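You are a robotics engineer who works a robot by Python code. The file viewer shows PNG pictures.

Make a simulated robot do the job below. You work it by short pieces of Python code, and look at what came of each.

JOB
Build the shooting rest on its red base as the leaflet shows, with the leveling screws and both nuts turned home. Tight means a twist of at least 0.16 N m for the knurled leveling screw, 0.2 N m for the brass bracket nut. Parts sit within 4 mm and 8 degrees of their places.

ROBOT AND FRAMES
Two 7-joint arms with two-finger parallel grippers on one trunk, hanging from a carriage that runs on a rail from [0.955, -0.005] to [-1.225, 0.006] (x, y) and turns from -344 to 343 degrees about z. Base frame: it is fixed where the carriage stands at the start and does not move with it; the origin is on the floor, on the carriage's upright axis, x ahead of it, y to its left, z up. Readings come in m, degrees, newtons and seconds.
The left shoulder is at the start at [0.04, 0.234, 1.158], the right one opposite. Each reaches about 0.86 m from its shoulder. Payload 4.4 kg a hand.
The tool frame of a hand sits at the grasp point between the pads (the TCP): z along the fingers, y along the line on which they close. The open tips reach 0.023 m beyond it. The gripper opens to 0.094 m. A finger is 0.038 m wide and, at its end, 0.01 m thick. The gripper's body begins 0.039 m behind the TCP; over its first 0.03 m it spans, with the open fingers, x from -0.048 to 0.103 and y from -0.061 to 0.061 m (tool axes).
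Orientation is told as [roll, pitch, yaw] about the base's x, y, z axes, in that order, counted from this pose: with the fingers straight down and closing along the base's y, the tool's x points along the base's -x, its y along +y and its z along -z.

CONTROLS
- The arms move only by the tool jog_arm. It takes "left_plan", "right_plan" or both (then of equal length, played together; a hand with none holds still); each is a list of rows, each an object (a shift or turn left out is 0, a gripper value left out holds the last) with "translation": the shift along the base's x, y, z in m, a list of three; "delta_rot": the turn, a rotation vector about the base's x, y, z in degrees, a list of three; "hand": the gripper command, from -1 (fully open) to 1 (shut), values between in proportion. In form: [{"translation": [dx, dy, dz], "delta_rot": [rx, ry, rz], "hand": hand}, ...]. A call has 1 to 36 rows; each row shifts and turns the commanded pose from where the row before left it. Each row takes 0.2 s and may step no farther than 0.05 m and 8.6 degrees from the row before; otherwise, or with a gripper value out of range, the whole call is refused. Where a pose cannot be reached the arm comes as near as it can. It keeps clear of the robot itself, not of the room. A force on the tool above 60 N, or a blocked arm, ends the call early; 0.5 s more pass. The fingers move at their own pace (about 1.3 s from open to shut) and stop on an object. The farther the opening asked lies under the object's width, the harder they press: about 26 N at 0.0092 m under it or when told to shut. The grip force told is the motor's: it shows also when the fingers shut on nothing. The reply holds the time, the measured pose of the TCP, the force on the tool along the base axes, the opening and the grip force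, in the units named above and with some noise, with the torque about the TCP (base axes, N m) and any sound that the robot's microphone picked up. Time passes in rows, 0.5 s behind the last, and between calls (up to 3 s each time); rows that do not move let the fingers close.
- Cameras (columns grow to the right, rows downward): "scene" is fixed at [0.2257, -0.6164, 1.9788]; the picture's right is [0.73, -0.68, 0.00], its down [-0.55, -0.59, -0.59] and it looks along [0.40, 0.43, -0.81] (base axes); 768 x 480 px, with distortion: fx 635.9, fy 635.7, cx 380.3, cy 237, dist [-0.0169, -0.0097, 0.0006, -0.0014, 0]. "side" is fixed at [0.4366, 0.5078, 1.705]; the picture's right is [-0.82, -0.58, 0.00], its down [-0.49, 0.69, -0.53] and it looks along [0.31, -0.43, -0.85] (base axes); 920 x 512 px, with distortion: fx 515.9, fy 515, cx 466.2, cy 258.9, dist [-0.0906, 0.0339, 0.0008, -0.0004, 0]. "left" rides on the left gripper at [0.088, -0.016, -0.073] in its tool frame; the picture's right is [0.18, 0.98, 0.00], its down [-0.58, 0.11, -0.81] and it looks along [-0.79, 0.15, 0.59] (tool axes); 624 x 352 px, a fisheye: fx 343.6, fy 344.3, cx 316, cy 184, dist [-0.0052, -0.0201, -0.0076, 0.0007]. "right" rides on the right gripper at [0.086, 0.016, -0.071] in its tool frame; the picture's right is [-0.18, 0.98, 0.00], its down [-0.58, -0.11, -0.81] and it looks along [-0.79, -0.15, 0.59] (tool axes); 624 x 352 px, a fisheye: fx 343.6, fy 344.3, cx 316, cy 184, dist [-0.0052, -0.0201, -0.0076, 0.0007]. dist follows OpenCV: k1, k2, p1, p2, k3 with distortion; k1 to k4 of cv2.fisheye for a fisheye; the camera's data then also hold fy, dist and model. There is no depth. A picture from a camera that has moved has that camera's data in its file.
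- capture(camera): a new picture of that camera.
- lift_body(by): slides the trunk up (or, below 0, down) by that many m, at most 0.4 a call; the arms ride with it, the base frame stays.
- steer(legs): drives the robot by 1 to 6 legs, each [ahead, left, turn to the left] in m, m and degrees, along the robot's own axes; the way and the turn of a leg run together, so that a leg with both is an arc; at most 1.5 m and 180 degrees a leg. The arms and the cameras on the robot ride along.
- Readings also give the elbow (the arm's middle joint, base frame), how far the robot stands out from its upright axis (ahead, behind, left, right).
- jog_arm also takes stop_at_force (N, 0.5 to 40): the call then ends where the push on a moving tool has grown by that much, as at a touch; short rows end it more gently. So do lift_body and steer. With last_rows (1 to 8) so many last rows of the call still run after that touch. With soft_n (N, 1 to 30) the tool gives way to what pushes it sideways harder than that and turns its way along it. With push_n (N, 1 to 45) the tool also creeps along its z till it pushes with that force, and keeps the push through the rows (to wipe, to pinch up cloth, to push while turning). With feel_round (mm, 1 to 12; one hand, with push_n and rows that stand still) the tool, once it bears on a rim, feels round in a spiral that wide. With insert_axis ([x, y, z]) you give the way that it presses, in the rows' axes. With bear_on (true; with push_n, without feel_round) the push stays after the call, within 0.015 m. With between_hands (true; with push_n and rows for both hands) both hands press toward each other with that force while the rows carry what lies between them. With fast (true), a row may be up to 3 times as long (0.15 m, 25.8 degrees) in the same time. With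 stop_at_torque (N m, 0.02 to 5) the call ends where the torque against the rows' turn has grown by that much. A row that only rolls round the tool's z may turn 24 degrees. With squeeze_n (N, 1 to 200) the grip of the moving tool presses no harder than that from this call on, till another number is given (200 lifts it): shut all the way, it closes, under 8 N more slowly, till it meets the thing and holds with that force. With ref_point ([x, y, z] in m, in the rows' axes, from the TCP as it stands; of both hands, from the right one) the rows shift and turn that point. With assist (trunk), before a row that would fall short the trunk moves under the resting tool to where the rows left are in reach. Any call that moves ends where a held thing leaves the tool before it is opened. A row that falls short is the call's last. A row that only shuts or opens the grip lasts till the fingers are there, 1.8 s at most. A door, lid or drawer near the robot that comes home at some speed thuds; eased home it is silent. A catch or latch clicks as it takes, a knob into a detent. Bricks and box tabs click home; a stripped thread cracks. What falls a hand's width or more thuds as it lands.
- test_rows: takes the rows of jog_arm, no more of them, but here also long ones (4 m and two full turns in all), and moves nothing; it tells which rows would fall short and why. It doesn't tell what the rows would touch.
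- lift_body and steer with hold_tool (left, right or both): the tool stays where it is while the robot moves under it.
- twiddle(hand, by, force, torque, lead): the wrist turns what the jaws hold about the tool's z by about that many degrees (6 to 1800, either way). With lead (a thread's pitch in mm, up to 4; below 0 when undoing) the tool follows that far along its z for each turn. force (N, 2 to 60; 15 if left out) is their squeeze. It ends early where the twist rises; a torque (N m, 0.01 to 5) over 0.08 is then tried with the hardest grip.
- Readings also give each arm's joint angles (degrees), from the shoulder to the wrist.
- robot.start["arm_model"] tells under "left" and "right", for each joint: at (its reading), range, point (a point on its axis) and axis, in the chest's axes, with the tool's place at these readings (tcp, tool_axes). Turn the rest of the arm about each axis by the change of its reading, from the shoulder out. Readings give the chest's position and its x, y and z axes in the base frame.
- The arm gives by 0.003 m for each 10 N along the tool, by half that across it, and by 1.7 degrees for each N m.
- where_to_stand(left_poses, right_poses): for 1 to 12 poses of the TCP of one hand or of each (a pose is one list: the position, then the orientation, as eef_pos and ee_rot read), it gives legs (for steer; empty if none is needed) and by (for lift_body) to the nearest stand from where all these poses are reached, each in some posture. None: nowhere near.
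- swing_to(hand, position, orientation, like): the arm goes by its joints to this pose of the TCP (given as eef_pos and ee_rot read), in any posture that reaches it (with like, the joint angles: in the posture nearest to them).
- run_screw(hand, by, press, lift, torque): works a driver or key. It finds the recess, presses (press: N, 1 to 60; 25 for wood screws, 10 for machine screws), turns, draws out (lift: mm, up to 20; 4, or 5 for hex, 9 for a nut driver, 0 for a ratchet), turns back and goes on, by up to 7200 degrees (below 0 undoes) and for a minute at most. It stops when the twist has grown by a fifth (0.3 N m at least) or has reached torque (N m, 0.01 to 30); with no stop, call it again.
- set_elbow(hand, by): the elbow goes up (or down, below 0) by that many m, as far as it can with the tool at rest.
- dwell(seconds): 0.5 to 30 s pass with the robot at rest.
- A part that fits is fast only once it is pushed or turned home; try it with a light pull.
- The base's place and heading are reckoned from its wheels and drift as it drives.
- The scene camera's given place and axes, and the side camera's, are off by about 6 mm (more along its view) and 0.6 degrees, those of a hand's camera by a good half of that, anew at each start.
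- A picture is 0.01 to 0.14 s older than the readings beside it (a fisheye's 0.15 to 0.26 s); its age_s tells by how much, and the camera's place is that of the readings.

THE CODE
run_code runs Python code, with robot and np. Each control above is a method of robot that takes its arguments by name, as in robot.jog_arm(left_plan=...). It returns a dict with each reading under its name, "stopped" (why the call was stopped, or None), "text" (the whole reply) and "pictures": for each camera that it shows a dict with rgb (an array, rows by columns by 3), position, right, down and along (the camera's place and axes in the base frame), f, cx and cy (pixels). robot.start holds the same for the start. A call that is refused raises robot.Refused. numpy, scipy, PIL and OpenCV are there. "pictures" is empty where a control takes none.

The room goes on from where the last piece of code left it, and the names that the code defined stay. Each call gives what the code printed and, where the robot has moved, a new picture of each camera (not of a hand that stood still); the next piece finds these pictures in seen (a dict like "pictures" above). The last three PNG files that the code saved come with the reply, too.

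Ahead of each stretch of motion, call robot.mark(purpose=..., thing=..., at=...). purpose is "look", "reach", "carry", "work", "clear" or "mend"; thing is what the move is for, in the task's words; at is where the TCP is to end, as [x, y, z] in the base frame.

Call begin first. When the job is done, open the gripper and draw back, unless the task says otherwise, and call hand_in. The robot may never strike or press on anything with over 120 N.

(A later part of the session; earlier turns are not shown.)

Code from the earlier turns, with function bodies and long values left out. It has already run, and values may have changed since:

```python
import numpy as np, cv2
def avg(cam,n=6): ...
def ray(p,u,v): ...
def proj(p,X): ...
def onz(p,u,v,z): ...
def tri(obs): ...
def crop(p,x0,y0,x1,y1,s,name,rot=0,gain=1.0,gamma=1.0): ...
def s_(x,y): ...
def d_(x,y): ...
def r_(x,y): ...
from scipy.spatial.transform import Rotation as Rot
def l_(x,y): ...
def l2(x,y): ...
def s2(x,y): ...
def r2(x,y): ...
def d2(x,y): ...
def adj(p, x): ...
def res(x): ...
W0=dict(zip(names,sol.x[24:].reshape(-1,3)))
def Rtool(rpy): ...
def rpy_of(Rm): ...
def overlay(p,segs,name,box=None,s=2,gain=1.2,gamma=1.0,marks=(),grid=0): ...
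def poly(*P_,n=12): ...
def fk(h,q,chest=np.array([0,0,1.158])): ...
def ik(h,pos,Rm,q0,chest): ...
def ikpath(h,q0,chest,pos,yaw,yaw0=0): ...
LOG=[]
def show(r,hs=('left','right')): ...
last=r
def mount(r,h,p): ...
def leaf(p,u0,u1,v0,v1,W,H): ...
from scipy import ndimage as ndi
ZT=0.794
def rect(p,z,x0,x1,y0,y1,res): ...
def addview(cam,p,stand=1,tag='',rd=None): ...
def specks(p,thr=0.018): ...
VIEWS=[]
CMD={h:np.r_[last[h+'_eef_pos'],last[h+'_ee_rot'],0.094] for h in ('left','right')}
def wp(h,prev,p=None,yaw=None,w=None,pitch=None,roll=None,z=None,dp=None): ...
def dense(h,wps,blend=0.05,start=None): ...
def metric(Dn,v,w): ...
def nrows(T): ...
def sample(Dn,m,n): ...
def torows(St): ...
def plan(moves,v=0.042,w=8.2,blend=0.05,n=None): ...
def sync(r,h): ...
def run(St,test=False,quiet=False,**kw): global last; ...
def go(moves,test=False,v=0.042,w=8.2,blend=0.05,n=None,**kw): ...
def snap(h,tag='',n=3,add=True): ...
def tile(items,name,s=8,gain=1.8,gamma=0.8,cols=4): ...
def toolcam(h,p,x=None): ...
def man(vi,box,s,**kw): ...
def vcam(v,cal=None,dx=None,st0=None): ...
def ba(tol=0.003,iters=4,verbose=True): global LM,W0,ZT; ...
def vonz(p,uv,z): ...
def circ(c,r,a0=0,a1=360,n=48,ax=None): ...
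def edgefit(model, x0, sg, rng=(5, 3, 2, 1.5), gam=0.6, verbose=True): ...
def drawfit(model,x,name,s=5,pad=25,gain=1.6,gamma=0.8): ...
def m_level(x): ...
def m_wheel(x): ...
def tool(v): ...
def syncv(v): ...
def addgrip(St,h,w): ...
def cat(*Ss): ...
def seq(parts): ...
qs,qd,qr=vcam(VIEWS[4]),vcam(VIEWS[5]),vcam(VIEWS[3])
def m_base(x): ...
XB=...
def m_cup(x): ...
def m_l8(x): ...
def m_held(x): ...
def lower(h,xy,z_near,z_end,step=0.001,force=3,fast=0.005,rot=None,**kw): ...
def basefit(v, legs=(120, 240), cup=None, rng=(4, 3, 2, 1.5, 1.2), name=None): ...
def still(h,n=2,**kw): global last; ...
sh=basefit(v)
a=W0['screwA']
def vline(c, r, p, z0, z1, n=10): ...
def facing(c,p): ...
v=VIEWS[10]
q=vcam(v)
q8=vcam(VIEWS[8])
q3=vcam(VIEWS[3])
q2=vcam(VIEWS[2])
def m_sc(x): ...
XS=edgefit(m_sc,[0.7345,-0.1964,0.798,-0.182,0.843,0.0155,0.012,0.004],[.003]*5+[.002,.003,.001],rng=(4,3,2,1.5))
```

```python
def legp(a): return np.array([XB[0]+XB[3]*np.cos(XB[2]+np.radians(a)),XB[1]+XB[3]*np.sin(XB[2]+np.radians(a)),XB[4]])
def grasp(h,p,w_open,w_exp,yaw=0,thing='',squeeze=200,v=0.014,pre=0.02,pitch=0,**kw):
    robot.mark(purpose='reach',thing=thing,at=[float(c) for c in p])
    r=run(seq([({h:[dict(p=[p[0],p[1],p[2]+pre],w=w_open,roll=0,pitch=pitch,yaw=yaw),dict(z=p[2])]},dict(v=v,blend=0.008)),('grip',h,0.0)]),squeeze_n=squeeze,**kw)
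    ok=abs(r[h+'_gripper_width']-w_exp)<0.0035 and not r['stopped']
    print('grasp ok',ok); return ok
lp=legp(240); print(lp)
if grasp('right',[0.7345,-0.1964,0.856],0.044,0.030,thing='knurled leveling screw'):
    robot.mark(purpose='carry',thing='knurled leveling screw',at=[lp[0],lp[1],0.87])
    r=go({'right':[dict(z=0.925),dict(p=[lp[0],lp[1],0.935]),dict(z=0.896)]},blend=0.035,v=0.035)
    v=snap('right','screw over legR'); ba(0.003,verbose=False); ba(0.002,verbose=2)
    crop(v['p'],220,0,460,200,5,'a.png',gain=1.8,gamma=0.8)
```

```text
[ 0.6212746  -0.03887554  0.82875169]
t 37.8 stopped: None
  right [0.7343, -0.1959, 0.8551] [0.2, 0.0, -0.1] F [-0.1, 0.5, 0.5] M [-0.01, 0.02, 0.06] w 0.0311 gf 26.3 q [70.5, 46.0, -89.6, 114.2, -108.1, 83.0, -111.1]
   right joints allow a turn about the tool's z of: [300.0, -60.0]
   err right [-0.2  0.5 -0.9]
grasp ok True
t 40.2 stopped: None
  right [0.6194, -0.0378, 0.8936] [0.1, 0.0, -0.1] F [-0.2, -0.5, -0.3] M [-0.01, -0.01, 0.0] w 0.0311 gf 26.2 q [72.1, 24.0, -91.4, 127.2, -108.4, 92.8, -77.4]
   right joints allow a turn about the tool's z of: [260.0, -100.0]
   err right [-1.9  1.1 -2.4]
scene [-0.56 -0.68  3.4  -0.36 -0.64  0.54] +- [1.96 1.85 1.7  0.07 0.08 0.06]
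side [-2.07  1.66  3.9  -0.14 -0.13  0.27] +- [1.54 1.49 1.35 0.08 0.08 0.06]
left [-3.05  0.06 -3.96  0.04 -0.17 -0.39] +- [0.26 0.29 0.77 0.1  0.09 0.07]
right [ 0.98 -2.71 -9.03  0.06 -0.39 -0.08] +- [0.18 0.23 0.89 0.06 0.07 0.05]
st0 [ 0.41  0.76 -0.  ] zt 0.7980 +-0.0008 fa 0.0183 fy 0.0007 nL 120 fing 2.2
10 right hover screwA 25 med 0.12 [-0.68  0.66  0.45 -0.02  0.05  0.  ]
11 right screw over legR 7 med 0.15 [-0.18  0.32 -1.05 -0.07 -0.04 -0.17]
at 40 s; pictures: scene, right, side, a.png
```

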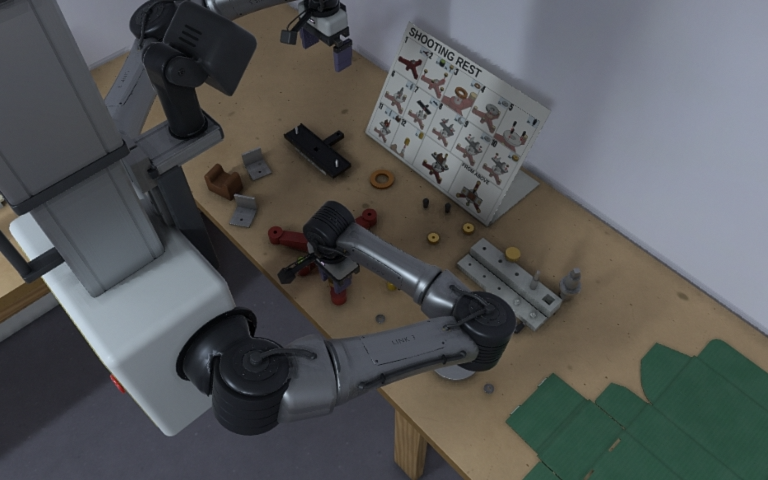

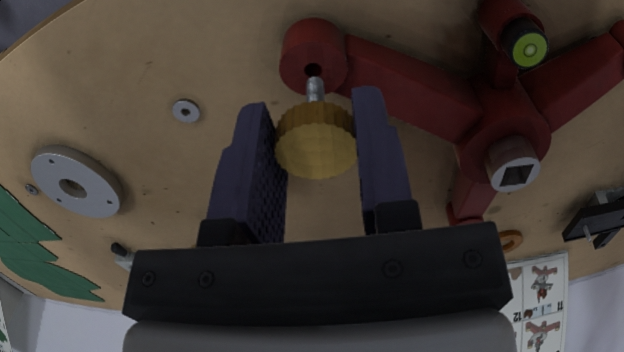

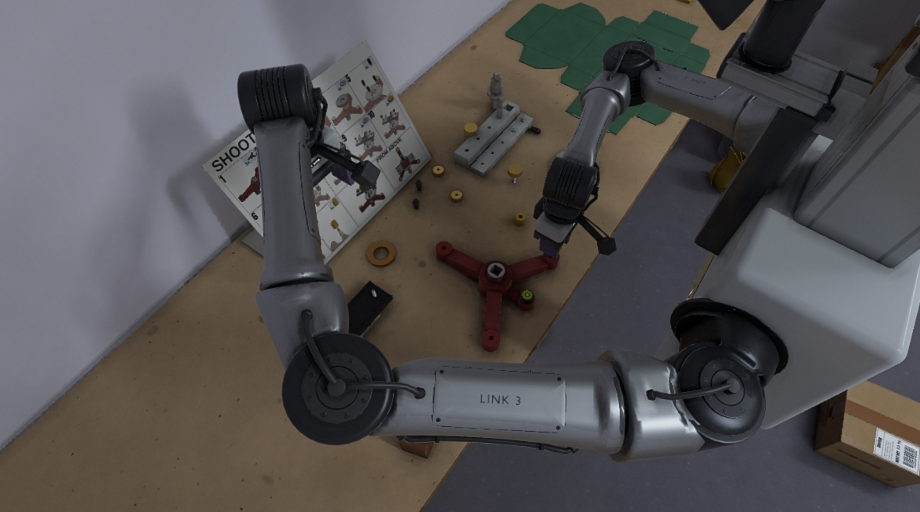

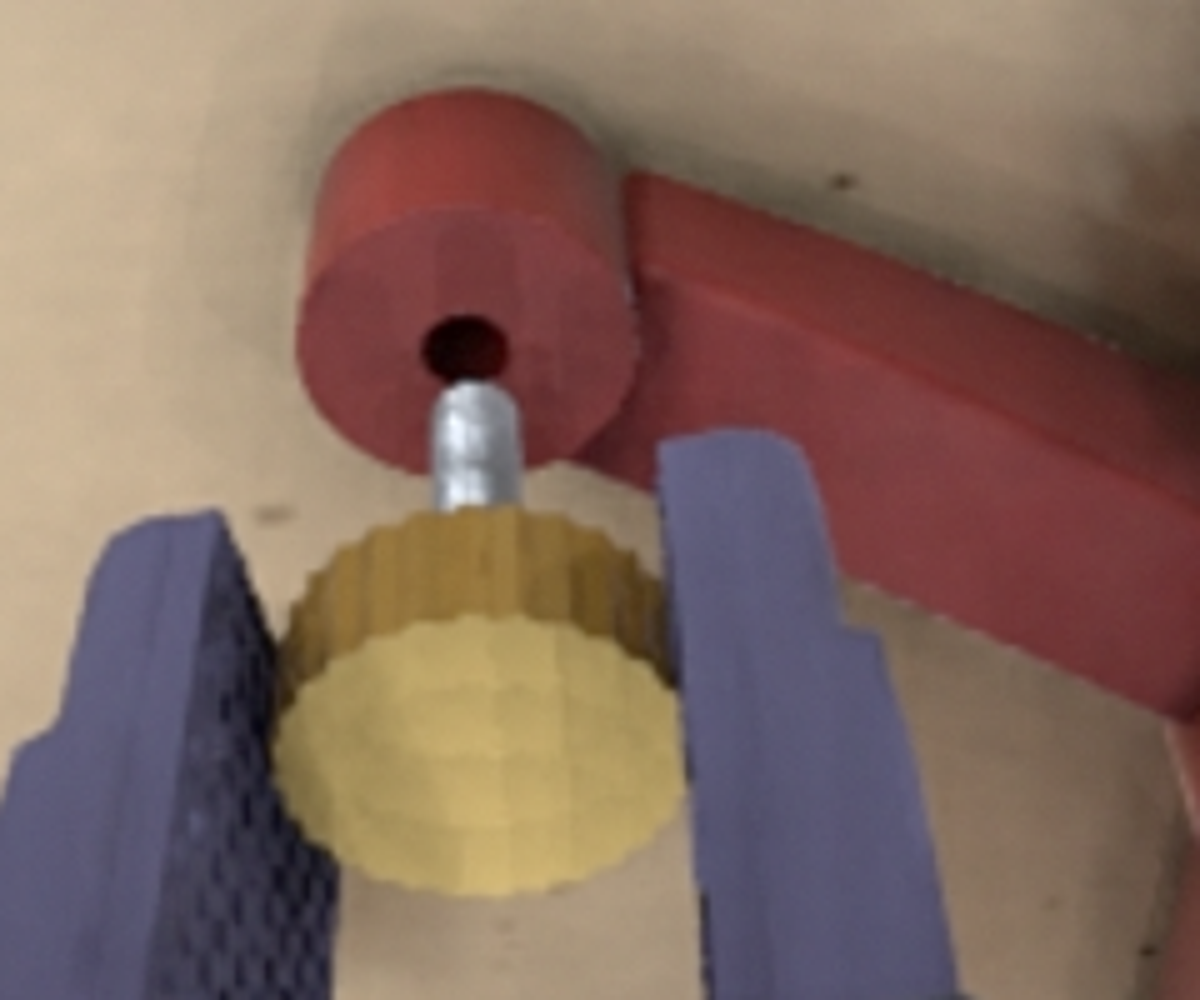

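```python
v0=VIEWS[-1]; v=snap('right','screw over legR b',add=False)
print(v0['p']['position'],v['p']['position'],v0['p']['age_s'],v['p']['age_s'],seen['right']['position'])
def holefit(v,c,rh,rb=None,arc=(0,360),arcb=(0,360),name=None,sz=0.0005):
    q=vcam(v)
    def m(x):
        o=[(q,circ(x[:3],rh,*arc,n=36))]
        if rb: o.append((q,circ(x[:3],rb,*arcb,n=48)))
        return o
    x=edgefit(m,c,[.003,.003,sz],rng=(6,4,2,1.5))
    if name: drawfit(m,x,name)
    return x
for vv in (v0,v):
    vv['dx']=v0['dx']
    print(holefit(vv,lp,0.004,XB[5],arc=(50,310),arcb=(100,330)))
```

```text
[ 0.5347 -0.0212  0.9642] [ 0.5347 -0.0212  0.9642] 0.189 0.189 [ 0.5347 -0.0212  0.9642]
fit [ 0.62   -0.0392  0.8287] +- [0.22 0.08 0.33] medres 0.13 n 78
[ 0.62000271 -0.03923534  0.82874308]
fit [ 0.62   -0.0392  0.8288] +- [0.23 0.08 0.34] medres 0.15 n 80
[ 0.61997432 -0.03924075  0.82876808]
at 40 s; pictures: none, as the robot has not moved
```

```python
def axes(tx,ty): return Rot.from_rotvec([tx,ty,0]).as_matrix()
def sil(p,a,b,ra,rb=None,n=10):
    # silhouette lines of a cone between axis points a and b
    rb=ra if rb is None else rb; a=np.array(a);b=np.array(b); u=(b-a)/np.linalg.norm(b-a)
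    d=p['position']-a; d=d-u*(d@u); L_=np.linalg.norm(d); d/=L_; w=np.cross(u,d); c=ra/L_; s=np.sqrt(1-c*c)
    return [(p,np.linspace(a+ra*(c*d+k*s*w),b+rb*(c*d+k*s*w),n)) for k in (1,-1)]
def heldscrew(v,name='a.png'):
    qt=toolcam(v['cam'],v['p'])
    def m(x):
        Ax=axes(x[3],x[4]); c=x[:3]; u=Ax[:,2]
        return [(qt,circ(c,XS[5],-75,75,n=50,ax=Ax)),(qt,circ(c,XS[5],110,250,n=50,ax=Ax)),(qt,circ(c+u*XS[6],XS[5],-55,45,n=40,ax=Ax)),
                (qt,circ(c+u*0.045,x[6],-50,50,n=12,ax=Ax))]+sil(qt,c+u*0.029,c+u*0.041,x[5],n=14)
    x=edgefit(m,[0,0,0.012,0,0,0.0038,0.0028],[.003,.001,.003,.02,.03,.0003,.0003],rng=(6,4,2,1.5)); drawfit(m,x,name,s=6,pad=15)
    t,Rt=tool(v); tip=x[:3]+axes(x[3],x[4])[:,2]*0.045
    print('tilt',np.degrees(x[3:5]).round(2),'tip tool',tip.round(4),'world',(t+Rt@tip).round(4)); return x,tip
xs,tip=heldscrew(v); syncv(v)
```

```text
fit [-0.0001  0.0001  0.0105  0.0208  0.0069  0.0039  0.0031] +- [0.2  0.06 0.21 1.77 4.03 0.06 0.2 ] medres 0.24 n 175
tilt [1.19 0.39] tip tool [ 0.0002 -0.0008  0.0555] world [ 0.6202 -0.0382  0.8382]
tool right [ 0.6203 -0.0373  0.8937] [-0.07 -0.17  0.04] vs cmd [-1.   1.6 -2.3] vs read [0.9 0.5 0.1]
at 40 s; pictures: a.png
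```

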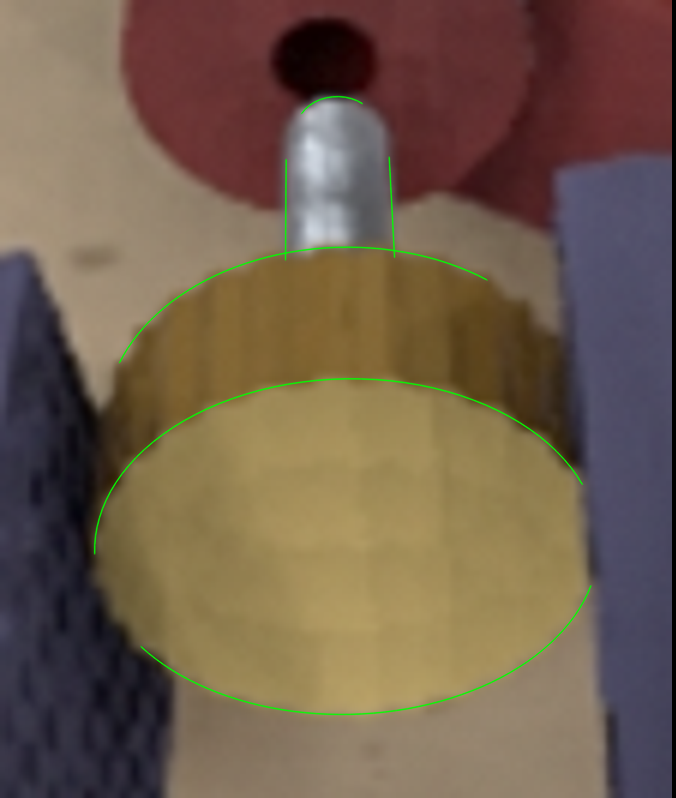

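```python
t,Rt=tool(v); tw=t+Rt@tip; hole=np.array([0.6200,-0.0392,0.8287])
xy=CMD['right'][:2]+(hole-tw)[:2]; z0=CMD['right'][2]-(tw[2]-hole[2]); print(xy,z0)
r=lower('right',xy,z0+0.002,z0-0.028,step=0.0015,force=4,fast=0.003)
v=snap('right','screw in legR',add=False); crop(v['p'],240,20,420,200,5,'a.png',gain=2,gamma=0.8)
```

```text
[ 0.620044   -0.03828093] 0.8841973467808034
t 44.9 stopped: stopped in row 21 (right hand): the force on the tool changed by as much as was asked; the commanded pose now lies on the row's line, as far along as the tool got
  right [0.6205, -0.0398, 0.8629] [0.2, 0.0, -0.1] F [-1.0, -0.6, -0.3] M [0.01, 0.0, -0.02] w 0.0311 gf 26.2 q [69.4, 24.4, -94.0, 125.3, -112.6, 90.6, -78.8]
   right joints allow a turn about the tool's z of: [260.0, -100.0] | stopped in row 21 (right hand): the force on the tool changed by as much as was asked; the commanded pose now lies on the row's line, as far along as the tool got
   err right [ 0.5 -1.5  6.7]
   synced right
at 45 s; pictures: scene, right, side, a.png
```

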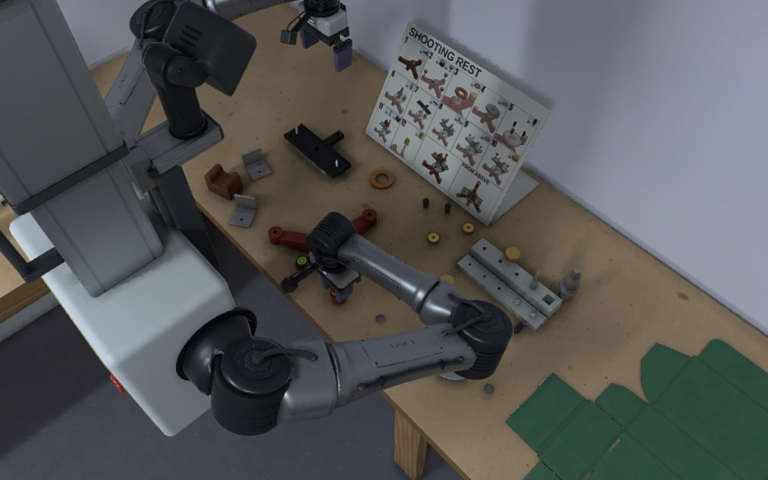

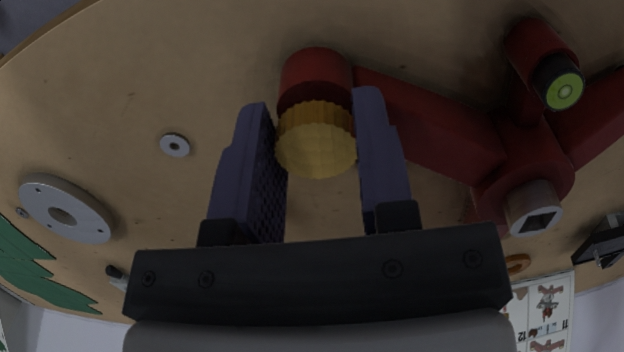

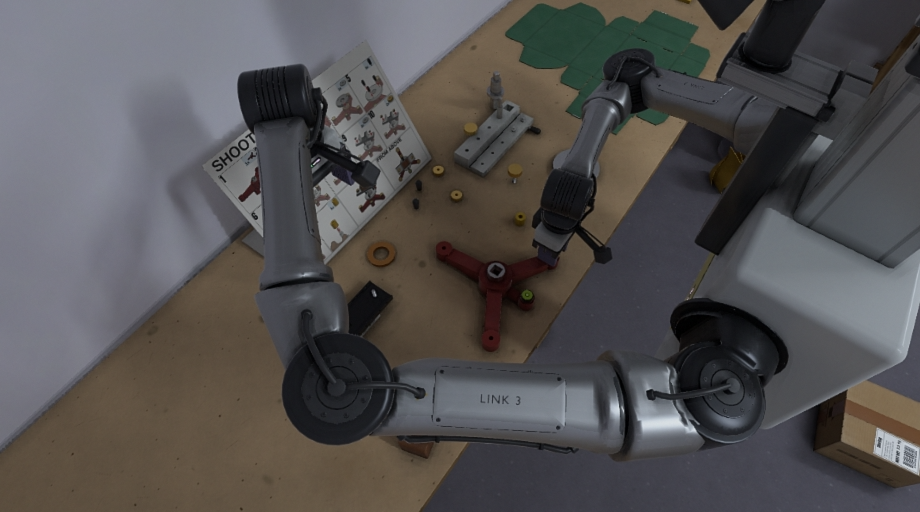

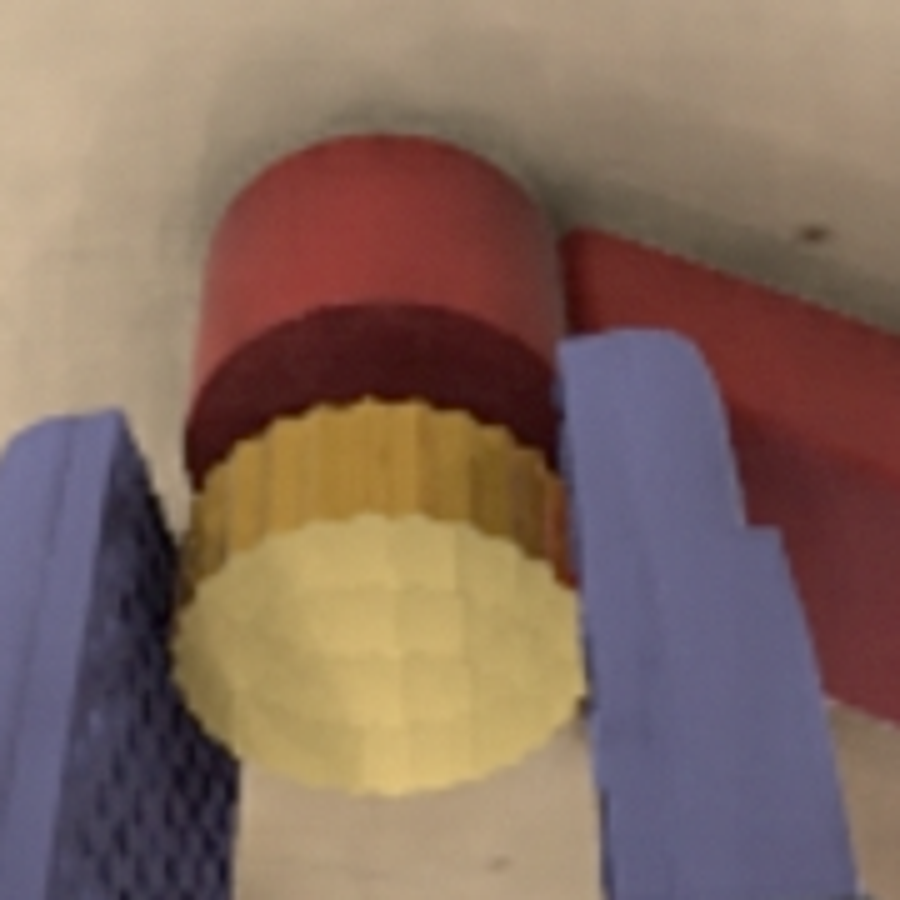

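```python
def knobz(v,x0=None,name='b.png',r=None,hk=None,bottom=True):
    r=r or XS[5]; hk=hk or XS[6]; qt=toolcam(v['cam'],v['p'])
    def m(x): return [(qt,circ(x,r,-70,60,n=50)),(qt,circ(x,r,120,240,n=50))]+([(qt,circ(x+np.array([0,0,hk]),r,-50,45,n=40))] if bottom else [])
    x=edgefit(m,x0 if x0 is not None else [0,0,0.0105],[.003,.002,.004],rng=(8,5,3,2,1.5))
    if name: drawfit(m,x,name,s=5,pad=30)
    t,Rt=tool(v); print('knob top tool',x.round(4),'world',(t+Rt@x).round(4)); return x
knobz(v,name=None)
def twid(h,**kw):
    global last
    r=robot.twiddle(hand=h,**kw); LOG.append(r); last=r; show(r,[h]); sync(r,h); CMD[h][6]=r[h+'_gripper_width']; return r
robot.mark(purpose='work',thing='knurled leveling screw',at=[0.6205,-0.0392,0.857])
r=twid('right',by=720,force=15,torque=0.22,lead=1.25)
v=snap('right','screw turned',add=False); knobz(v)
```

```text
fit [0.0003 0.     0.0103] +- [0.17 0.06 0.18] medres 0.27 n 136
knob top tool [0.0003 0.     0.0103] world [ 0.6201 -0.0387  0.8514]
t 85.3 stopped: None
  right [0.6198, -0.0389, 0.8597] [0.4, 0.2, 179.6] F [0.1, -0.2, -0.9] M [0.0, 0.0, -0.01] w 0.048 gf 0.0 q [50.7, 22.5, -75.4, 125.2, -122.0, 108.2, 92.8]
   fingers rolled: 720.0 | strokes: 5
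fit [0.0002 0.     0.0111] +- [0.13 0.06 0.12] medres 0.25 n 134
knob top tool [0.0002 0.     0.0111] world [ 0.6189 -0.0378  0.849 ]
at 85 s; pictures: scene, right, side, b.png
```

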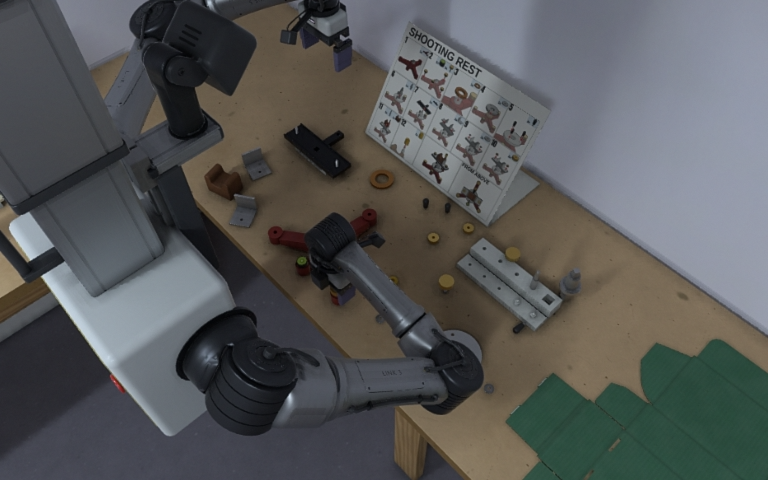

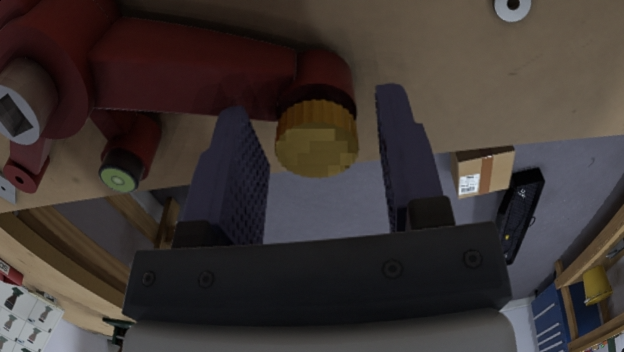

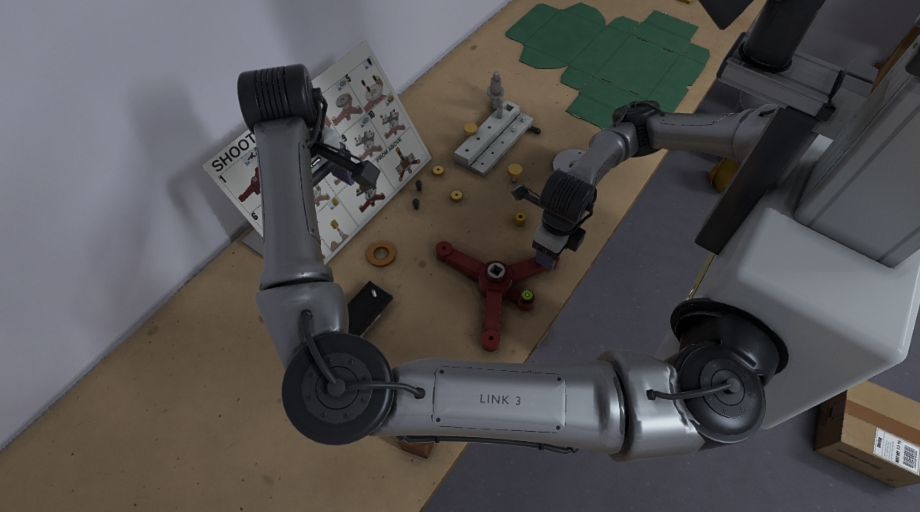

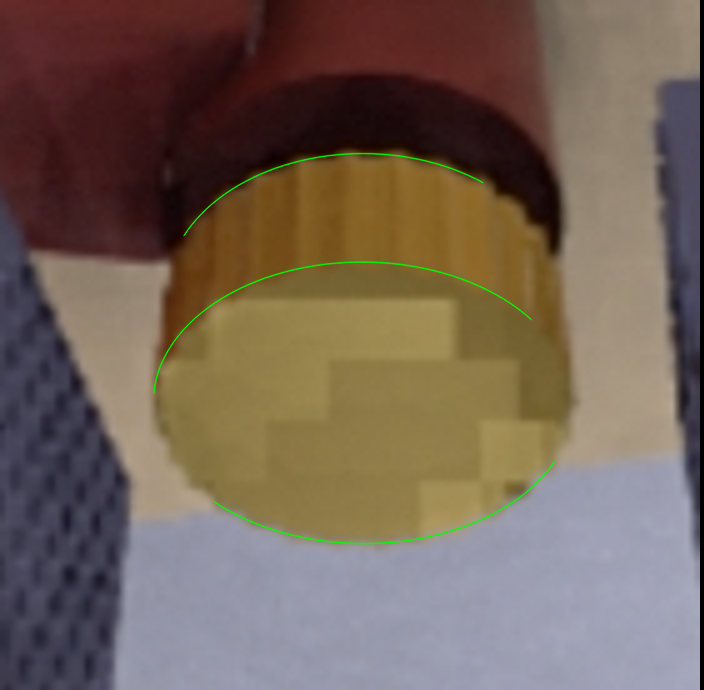

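```python
def trueyaw(h,q,e):
    q0=list(q); q0[6]=0; y0=rpy_of(fk(h,q0)[1])[2]
    y0=y0%360 if h=='left' else y0%360-360
    y=y0+q[6] if h=='left' else y0-q[6]
    return e+360*np.round((y-e)/360)
def sync(r,h):
    e=np.array(r[h+'_ee_rot'],float); e[2]=trueyaw(h,r[h+'_joint angles'],e[2])
    CMD[h][:3]=r[h+'_eef_pos']; CMD[h][3:6]=e
sync(last,'right'); print(CMD['right'],last['right_elbow'])
v['f']=specks(vcam(v)); VIEWS.append(v); print(len(v['f']))
r=twid('right',by=1440,force=15,torque=0.22,lead=1.5); print(r['text'].split('\n')[-4:],r['right_elbow'])
v=snap('right','screw tight'); knobz(v)
```

```text
[   0.6198   -0.0389    0.8597    0.4       0.2    -180.4       0.048 ] [0.6091, -0.3544, 0.9403]
3
t 144.1 stopped: the twist at the wrist rose to the torque asked for
  right [0.6196, -0.0397, 0.8578] [0.6, 0.5, -130.7] F [0.0, -0.2, 0.4] M [-0.03, -0.04, -0.01] w 0.0483 gf 0.0 q [59.3, 24.2, -84.7, 125.2, -118.2, 99.6, 47.6]
   fingers rolled: 705.0 | strokes: 6 | stopped: the twist at the wrist rose to the torque asked for
['chest axes: [[1.0, -0.0066, 0.0], [0.0066, 1.0, 0.0], [0.0, 0.0, 1.0]]', 'fingers rolled: 705.0', 'strokes: 6', 'stopped: the twist at the wrist rose to the torque asked for'] [0.631, -0.3607, 0.9803]
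fit [-0.      0.0001  0.0102] +- [0.15 0.07 0.15] medres 0.36 n 137
knob top tool [-0.      0.0001  0.0102] world [ 0.6193 -0.0397  0.8481]
at 144 s; pictures: scene, right, side, b.png
```

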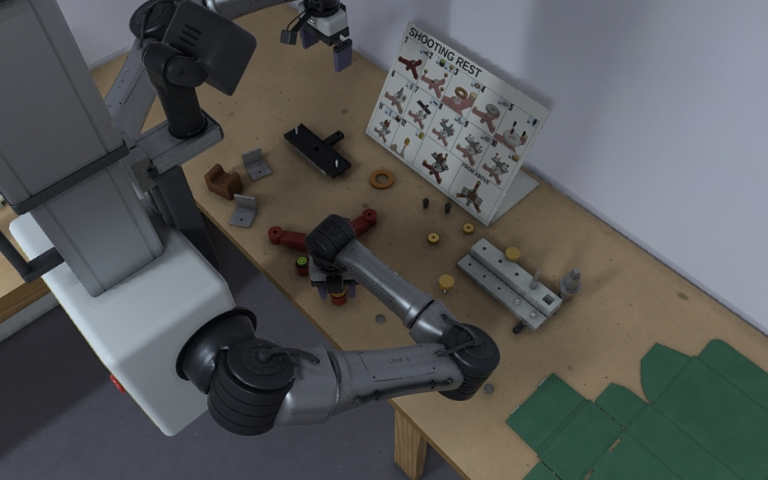

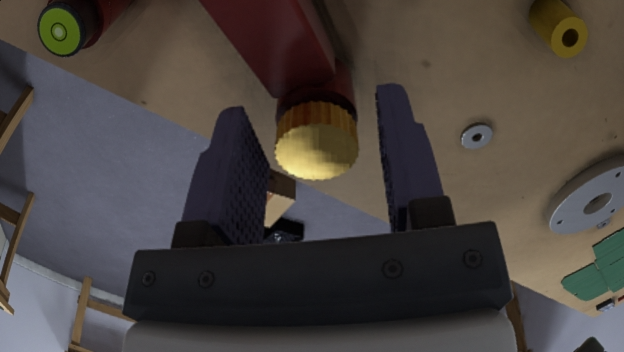

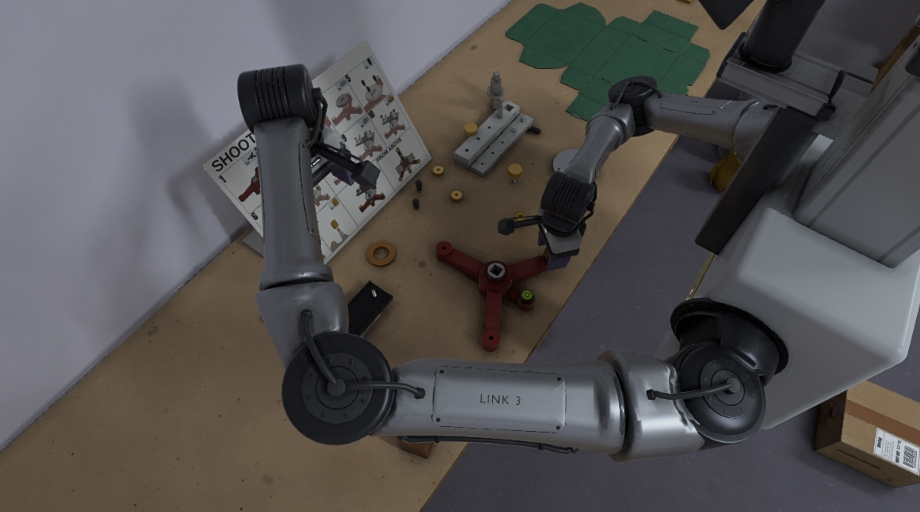

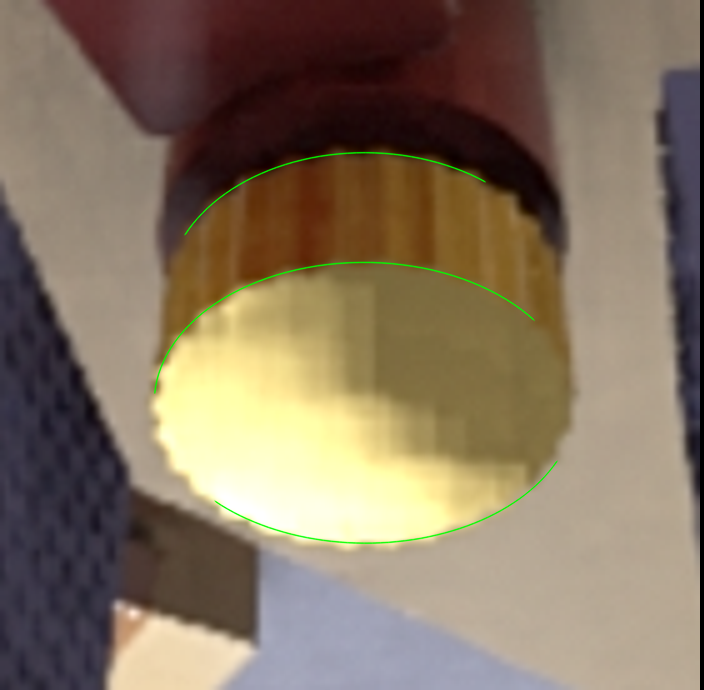

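```python
def hold(St,n=1):
    return {h:np.vstack([St[h]]+[St[h][-1]]*n) for h in St}
def hover(moves,tag,cams=None,nstill=1,doba=True,**kw):
    pk={k:kw.pop(k) for k in ('v','w','blend','n') if k in kw}
    r=run(hold(plan(moves,**pk),nstill),**kw)
    vs=[snap(h,tag) for h in (cams or moves)]
    if doba: ba(0.003,iters=2,verbose=False); ba(0.002,iters=3,verbose=2)
    for v_ in vs: syncv(v_)
    return vs[0] if len(vs)==1 else vs
robot.mark(purpose='clear',thing='knurled leveling screw',at=[0.62,-0.04,0.89])
r=go({'right':[dict(z=0.892,roll=0,pitch=0)]},v=0.03,quiet=True)
robot.mark(purpose='reach',thing='knurled leveling screw',at=[0.7983,-0.182,0.856])
v=hover({'right':[dict(p=[0.66,-0.07,0.925],yaw=-112,w=0.05),dict(p=[0.7983,-0.182,0.925],yaw=-50),dict(z=0.892)]},'hover screwB',blend=0.035)
def m_knob(v,name='a.png',c0=None):
    q=vcam(v); f_=facing(c0,q)
    def m(x): return [(q,circ(x,XS[5],n=80)),(q,circ(x-np.array([0,0,XS[6]]),XS[5],f_-60,f_+60,n=30))]
    x=edgefit(m,c0,[.003,.003,.0005],rng=(6,4,2,1.5))
    if name: drawfit(m,x,name,s=4,pad=50)
    return x
kb=m_knob(v,c0=[0.7983,-0.182,0.8431])
```

```text
t 148.2 stopped: None
  right [0.7986, -0.1807, 0.8939] [0.2, -0.3, -49.9] F [-0.6, -0.3, -0.6] M [0.03, -0.01, -0.03] w 0.0496 gf 0.1 q [73.9, 40.0, -84.9, 103.0, -103.5, 87.4, -67.8]
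   right joints allow a turn about the tool's z of: [250.0, -100.0]
   err right [0.3 1.3 1.9]
scene [-1.97 -0.38  3.2  -0.34 -0.63  0.52] +- [1.83 1.8  1.64 0.07 0.08 0.06]
side [-1.3   1.46  3.24 -0.14 -0.12  0.27] +- [1.47 1.44 1.28 0.07 0.07 0.06]
left [-3.06  0.26 -5.12  0.05 -0.18 -0.38] +- [0.26 0.27 0.51 0.1  0.09 0.07]
right [  0.96  -2.53 -10.51   0.05  -0.38  -0.06] +- [0.17 0.19 0.47 0.05 0.06 0.05]
st0 [0.37 0.74 0.01] zt 0.7994 +-0.0005 fa 0.0186 fy 0.0010 nL 123 fing 2.0
13 right screw tight 4 med 0.20 [-0.08 -0.87  0.03  0.05 -0.02  0.03]
14 right hover screwB 16 med 0.15 [-0.55 -0.26 -0.1   0.02 -0.    0.1 ]
tool right [ 0.7983 -0.1814  0.8928] [  0.28  -0.36 -49.92] vs cmd [-0.   0.6  0.8] vs read [-0.3 -0.7 -1.1]
fit [ 0.7977 -0.1824  0.8433] +- [0.12 0.19 0.33] medres 0.13 n 110
at 148 s; pictures: scene, right, side, a.png
```

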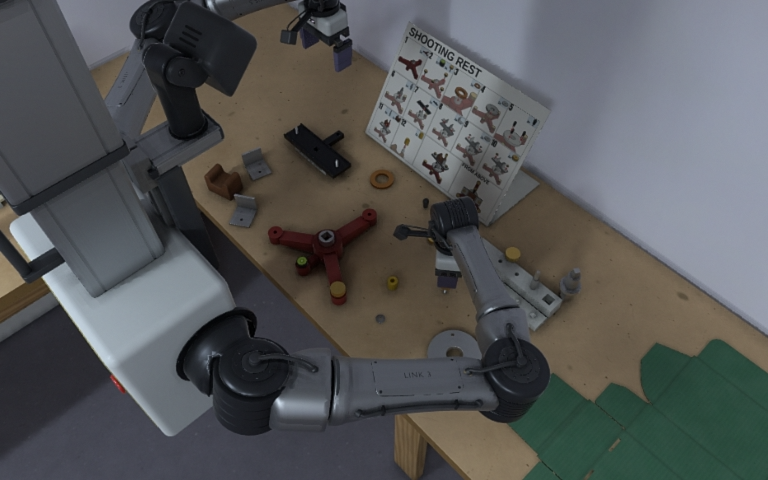

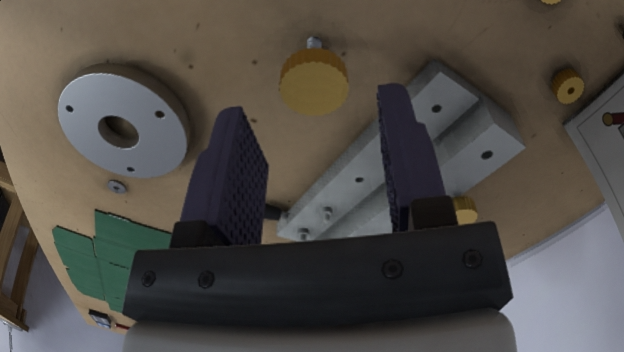

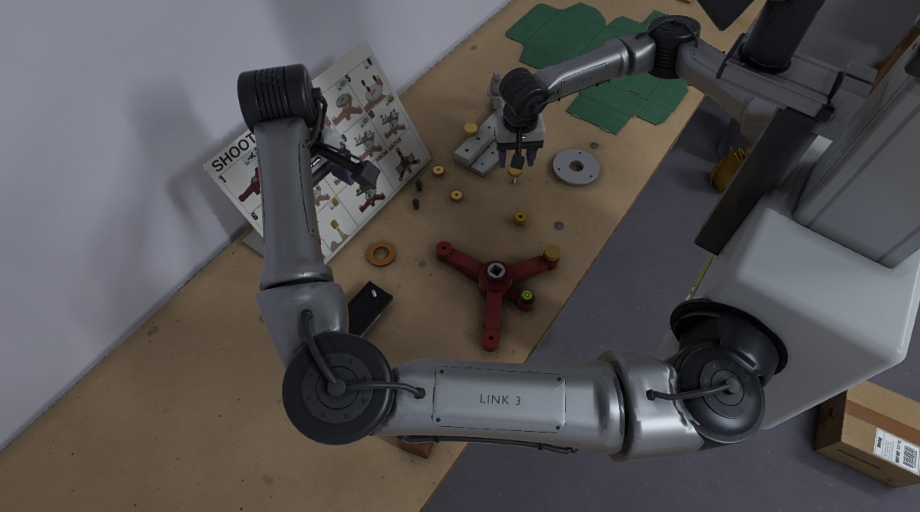

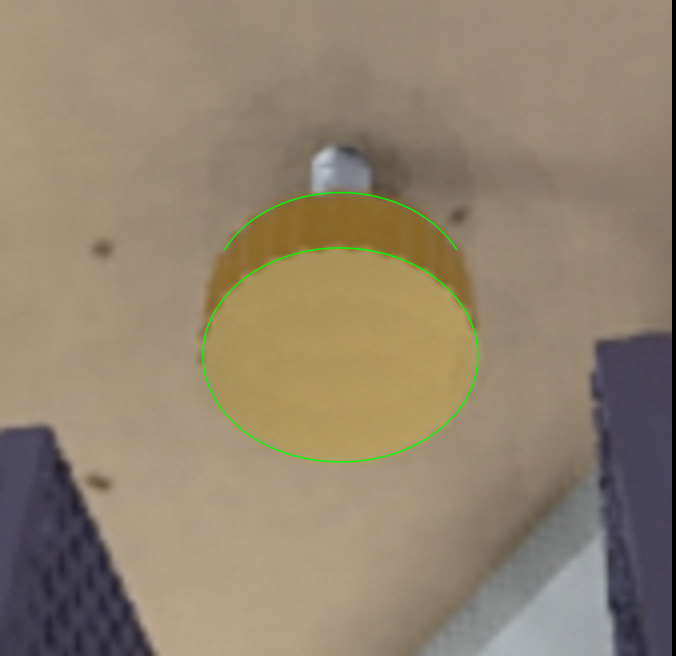

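```python
def refit_base():
    global q,qs,qd,qr,XB
    q=vcam(VIEWS[9]); qs,qd,qr=vcam(VIEWS[4]),vcam(VIEWS[5]),vcam(VIEWS[3])
    XB=edgefit(m_base,XB,[.003,.003,.02,.003,.003,.002,.001,.003,.003,.001],rng=(4,3,2,1.5,1.2))
refit_base()
kb=m_knob(v,c0=[0.7975,-0.182,ZT+0.045],name=None)
lp=legp(120); print(lp)
if grasp('right',[kb[0],kb[1],ZT+0.0575],0.044,0.031,yaw=-50,thing='knurled leveling screw'):
    robot.mark(purpose='carry',thing='knurled leveling screw',at=[lp[0],lp[1],0.865])
    v=hover({'right':[dict(z=0.945),dict(p=[lp[0],lp[1],0.95]),dict(z=0.90)]},'screw over legL',blend=0.04,v=0.038)
    hole=holefit(v,lp,0.004,XB[5],arc=(0,260),arcb=(50,250),name='b.png')
    xs,tip=heldscrew(v)
```

```text
fit [ 0.6829  0.0694 -0.0019  0.1248  0.8295  0.0166  0.004   0.0723  0.8299  0.0123] +- [0.13 0.04 0.39 0.1  0.12 0.06 0.04 0.18 0.2  0.04] medres 0.17 n 282
fit [ 0.7976 -0.1823  0.8435] +- [0.13 0.22 0.38] medres 0.13 n 110
[0.62065783 0.17757973 0.82945654]
t 150.6 stopped: None
  right [0.7974, -0.1835, 0.8564] [-0.3, 0.2, -49.8] F [-1.0, 0.5, -1.0] M [-0.01, 0.03, -0.01] w 0.031 gf 26.0 q [71.2, 39.2, -87.2, 100.3, -105.7, 83.9, -69.0]
   right joints allow a turn about the tool's z of: [260.0, -100.0]
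   err right [-0.2 -1.2 -0.5]
grasp ok True
t 154.0 stopped: None
  right [0.6238, 0.1785, 0.8994] [-0.3, 0.2, -49.8] F [-0.3, 1.4, 0.2] M [-0.03, 0.01, -0.01] w 0.031 gf 26.3 q [73.5, -9.7, -91.7, 94.8, -105.8, 92.4, -26.1]
   right joints allow a turn about the tool's z of: [210.0, -140.0]
   err right [ 3.1  0.9 -0.6]
scene [-1.86 -0.33  2.86 -0.34 -0.64  0.5 ] +- [1.81 1.8  1.6  0.07 0.07 0.06]
side [-1.04  1.75  2.92 -0.14 -0.13  0.25] +- [1.45 1.43 1.23 0.07 0.07 0.06]
left [-3.08  0.28 -5.1   0.05 -0.17 -0.39] +- [0.26 0.27 0.5  0.1  0.09 0.07]
right [  0.94  -2.52 -10.47   0.05  -0.37  -0.06] +- [0.17 0.19 0.47 0.05 0.06 0.05]
st0 [0.17 0.7  0.02] zt 0.7992 +-0.0005 fa 0.0186 fy 0.0010 nL 128 fing 2.0
14 right hover screwB 16 med 0.15 [-0.52 -0.36 -0.13  0.02 -0.    0.09]
15 right screw over legL 4 med 0.23 [ 0.39  0.66  0.26 -0.01  0.    0.06]
tool right [0.6236 0.1779 0.8999] [ -0.29   0.12 -49.89] vs cmd [ 3.   0.3 -0.1] vs read [-0.2 -0.6  0.5]
fit [0.6201 0.1778 0.8255] +- [0.16 0.38 0.69] medres 0.17 n 78
fit [ 0.0019  0.0001  0.0112 -0.0092 -0.0072  0.0041  0.0035] +- [0.18 0.06 0.19 1.44 4.35 0.04 0.22] medres 0.23 n 177
tilt [-0.53 -0.41] tip tool [0.0016 0.0005 0.0562] world [0.6227 0.1793 0.8437]
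at 154 s; pictures: scene, right, side, b.png, a.png
```

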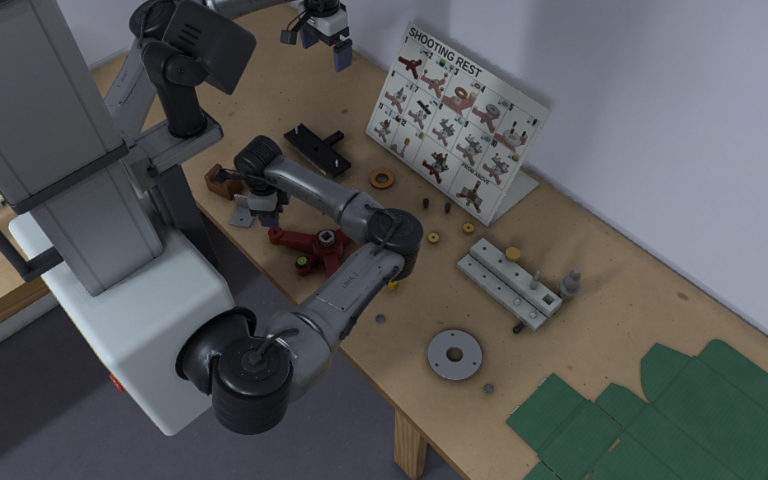

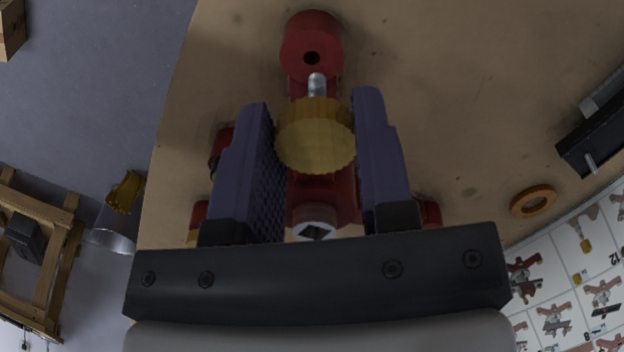

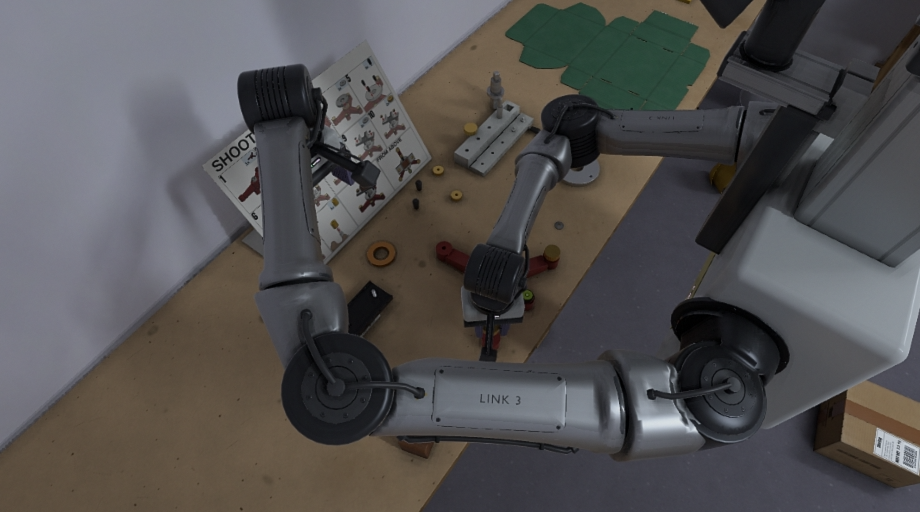

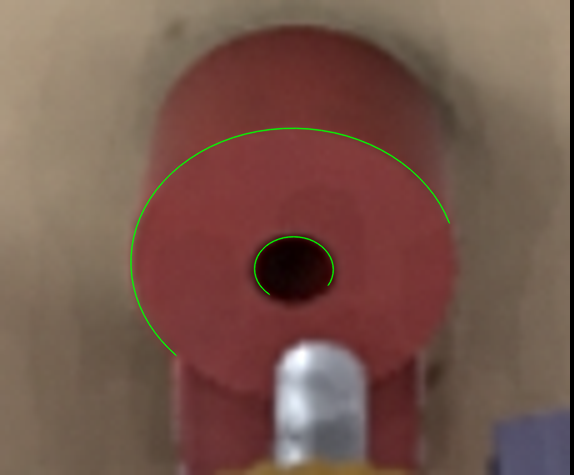

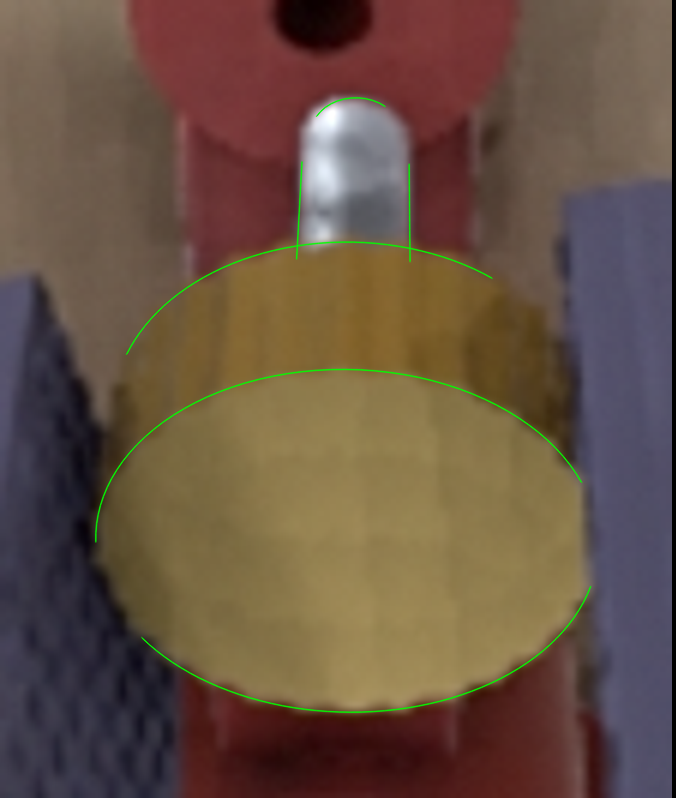

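```python
def edgefit(model,x0,sg,rng=(5,3,2,1.5),gam=0.8,verbose=True,xp=None):
    x=np.array(x0,float); x0=x.copy() if xp is None else np.array(xp,float); sg=np.array(sg,float); cache={}
    for R_ in rng:
        tg=[]
        for p,c in model(x):
            key=id(p['rgb'])
            if key not in cache:
                a=cv2.GaussianBlur((255*(np.asarray(p['rgb'],np.float32)/255)**gam).astype(np.float32),(0,0),0.5)
                cache[key]=[ndi.spline_filter(a[...,k],3) for k in range(3)]
            im=cache[key]; uv=proj(p,c); t=np.gradient(uv,axis=0); t/=np.linalg.norm(t,axis=1)[:,None]+1e-9
            nn=np.stack([-t[:,1],t[:,0]],1); s=np.arange(-R_-.5,R_+.51,.125)
            P_=uv[:,None]+nn[:,None]*s[None,:,None]
            pr=np.stack([ndi.map_coordinates(im[k],[P_[...,1],P_[...,0]],order=3,mode='nearest',prefilter=False) for k in range(3)],-1)
            gr=np.linalg.norm(pr[:,8:]-pr[:,:-8],axis=2); ss=s[4:-4]
            gw=gr*np.exp(-0.5*(ss/(1.2*R_))**2); k=gw.argmax(1); st_=gr[np.arange(len(k)),k]
            ok=(k>0)&(k<len(ss)-1)&(st_>3)&(uv[:,0]>1)&(uv[:,1]>1)&(uv[:,0]<im[0].shape[1]-2)&(uv[:,1]<im[0].shape[0]-2)
            k2=np.array([max(0,kk-4)+g_[max(0,kk-4):kk+5].argmax() for kk,g_ in zip(k,gr)])
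            dens=min(1,np.linalg.norm(np.diff(uv,axis=0),axis=1).mean()/3)**0.5
            tg.append((uv+nn*ss[k2][:,None],nn,ok*np.minimum(st_/15,1)*dens))
        def f(x): return np.concatenate([((proj(p,c)-e)*nn).sum(1) for (p,c),(e,nn,w_) in zip(model(x),tg)])
        w0=np.concatenate([t_[2] for t_ in tg])
        for it in range(6):
            r0=f(x); J=np.stack([(f(x+np.eye(len(x))[k]*1e-6)-r0)/1e-6 for k in range(len(x))],1)
            w_=w0**2/0.45**2/(1+(r0/max(0.4,R_/3))**2)
            Hh=J.T@(J*w_[:,None])+np.diag(1/sg**2); x=x-np.linalg.solve(Hh,J.T@(w_*r0)+(x-x0)/sg**2)
    if verbose: print('fit',x.round(4),'+-',(np.sqrt(np.diag(np.linalg.inv(Hh)))*1e3).round(2),'medres %.2f'%np.median(abs(r0[w0>0])),'n',(w0>0).sum())
    return x
def imshift(pa,pb,X,hw=9):
    u,w_=np.round(proj(pa,X)).astype(int)
    f=lambda p:np.log(np.asarray(p['rgb'],np.float32)[w_-hw-4:w_+hw+5,u-hw-4:u+hw+5,0]+5)-0.8*np.log(np.asarray(p['rgb'],np.float32)[w_-hw-4:w_+hw+5,u-hw-4:u+hw+5,1]+5)
    cc,M=cv2.findTransformECC(f(pa),f(pb),np.eye(2,3,dtype=np.float32),cv2.MOTION_TRANSLATION,(3,50,1e-5),None,3)
    X2=onz(pa,u+M[0,2],w_+M[1,2],X[2])-onz(pa,u,w_,X[2]); return (X2[:2]*1e3).round(2),round(cc,2)
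Sn,Dn_=avg('scene',3),avg('side',3)
print('F',imshift(vcam(VIEWS[5]),Dn_,legp(0)),imshift(vcam(VIEWS[4]),Sn,legp(0)),'L',imshift(vcam(VIEWS[4]),Sn,legp(120),6),'hub',imshift(vcam(VIEWS[4]),Sn,W0['sleeve']))
q=vcam(v)
def m_boss(x): return [(q,circ([x[0],x[1],x[2]],x[4],n=36)),(q,circ([x[0],x[1],x[2]],x[3],20,250)),(q,circ([x[0],x[1],ZT+x[5]],x[3],80,180))]
x=edgefit(m_boss,[0.619,0.179,0.8295,0.0165,0.004,0],[.003,.003,.0003,.001,.0005,.002],rng=(6,4,2,1.5)); drawfit(m_boss,x,'a.png')
q=vcam(VIEWS[11]); x=edgefit(m_boss,[0.619,-0.039,0.8295,0.0165,0.004,0],[.003,.003,.0003,.001,.0005,.002],rng=(6,4,2,1.5)); drawfit(m_boss,x,'b.png')
```

```text
F (array([-0.21, -0.02]), 0.99) (array([-16.78,   6.31]), 0.48) L (array([-0.8 , -0.42]), 0.9) hub (array([0.4 , 0.03]), 0.97)
fit [0.619  0.1799 0.8293 0.0161 0.0041 0.0056] +- [0.11 0.18 0.29 0.08 0.06 0.43] medres 0.12 n 129
fit [ 0.6193 -0.0391  0.8294  0.0167  0.0042  0.005 ] +- [0.21 0.07 0.29 0.07 0.06 0.45] medres 0.22 n 127
at 154 s; pictures: a.png, b.png
```

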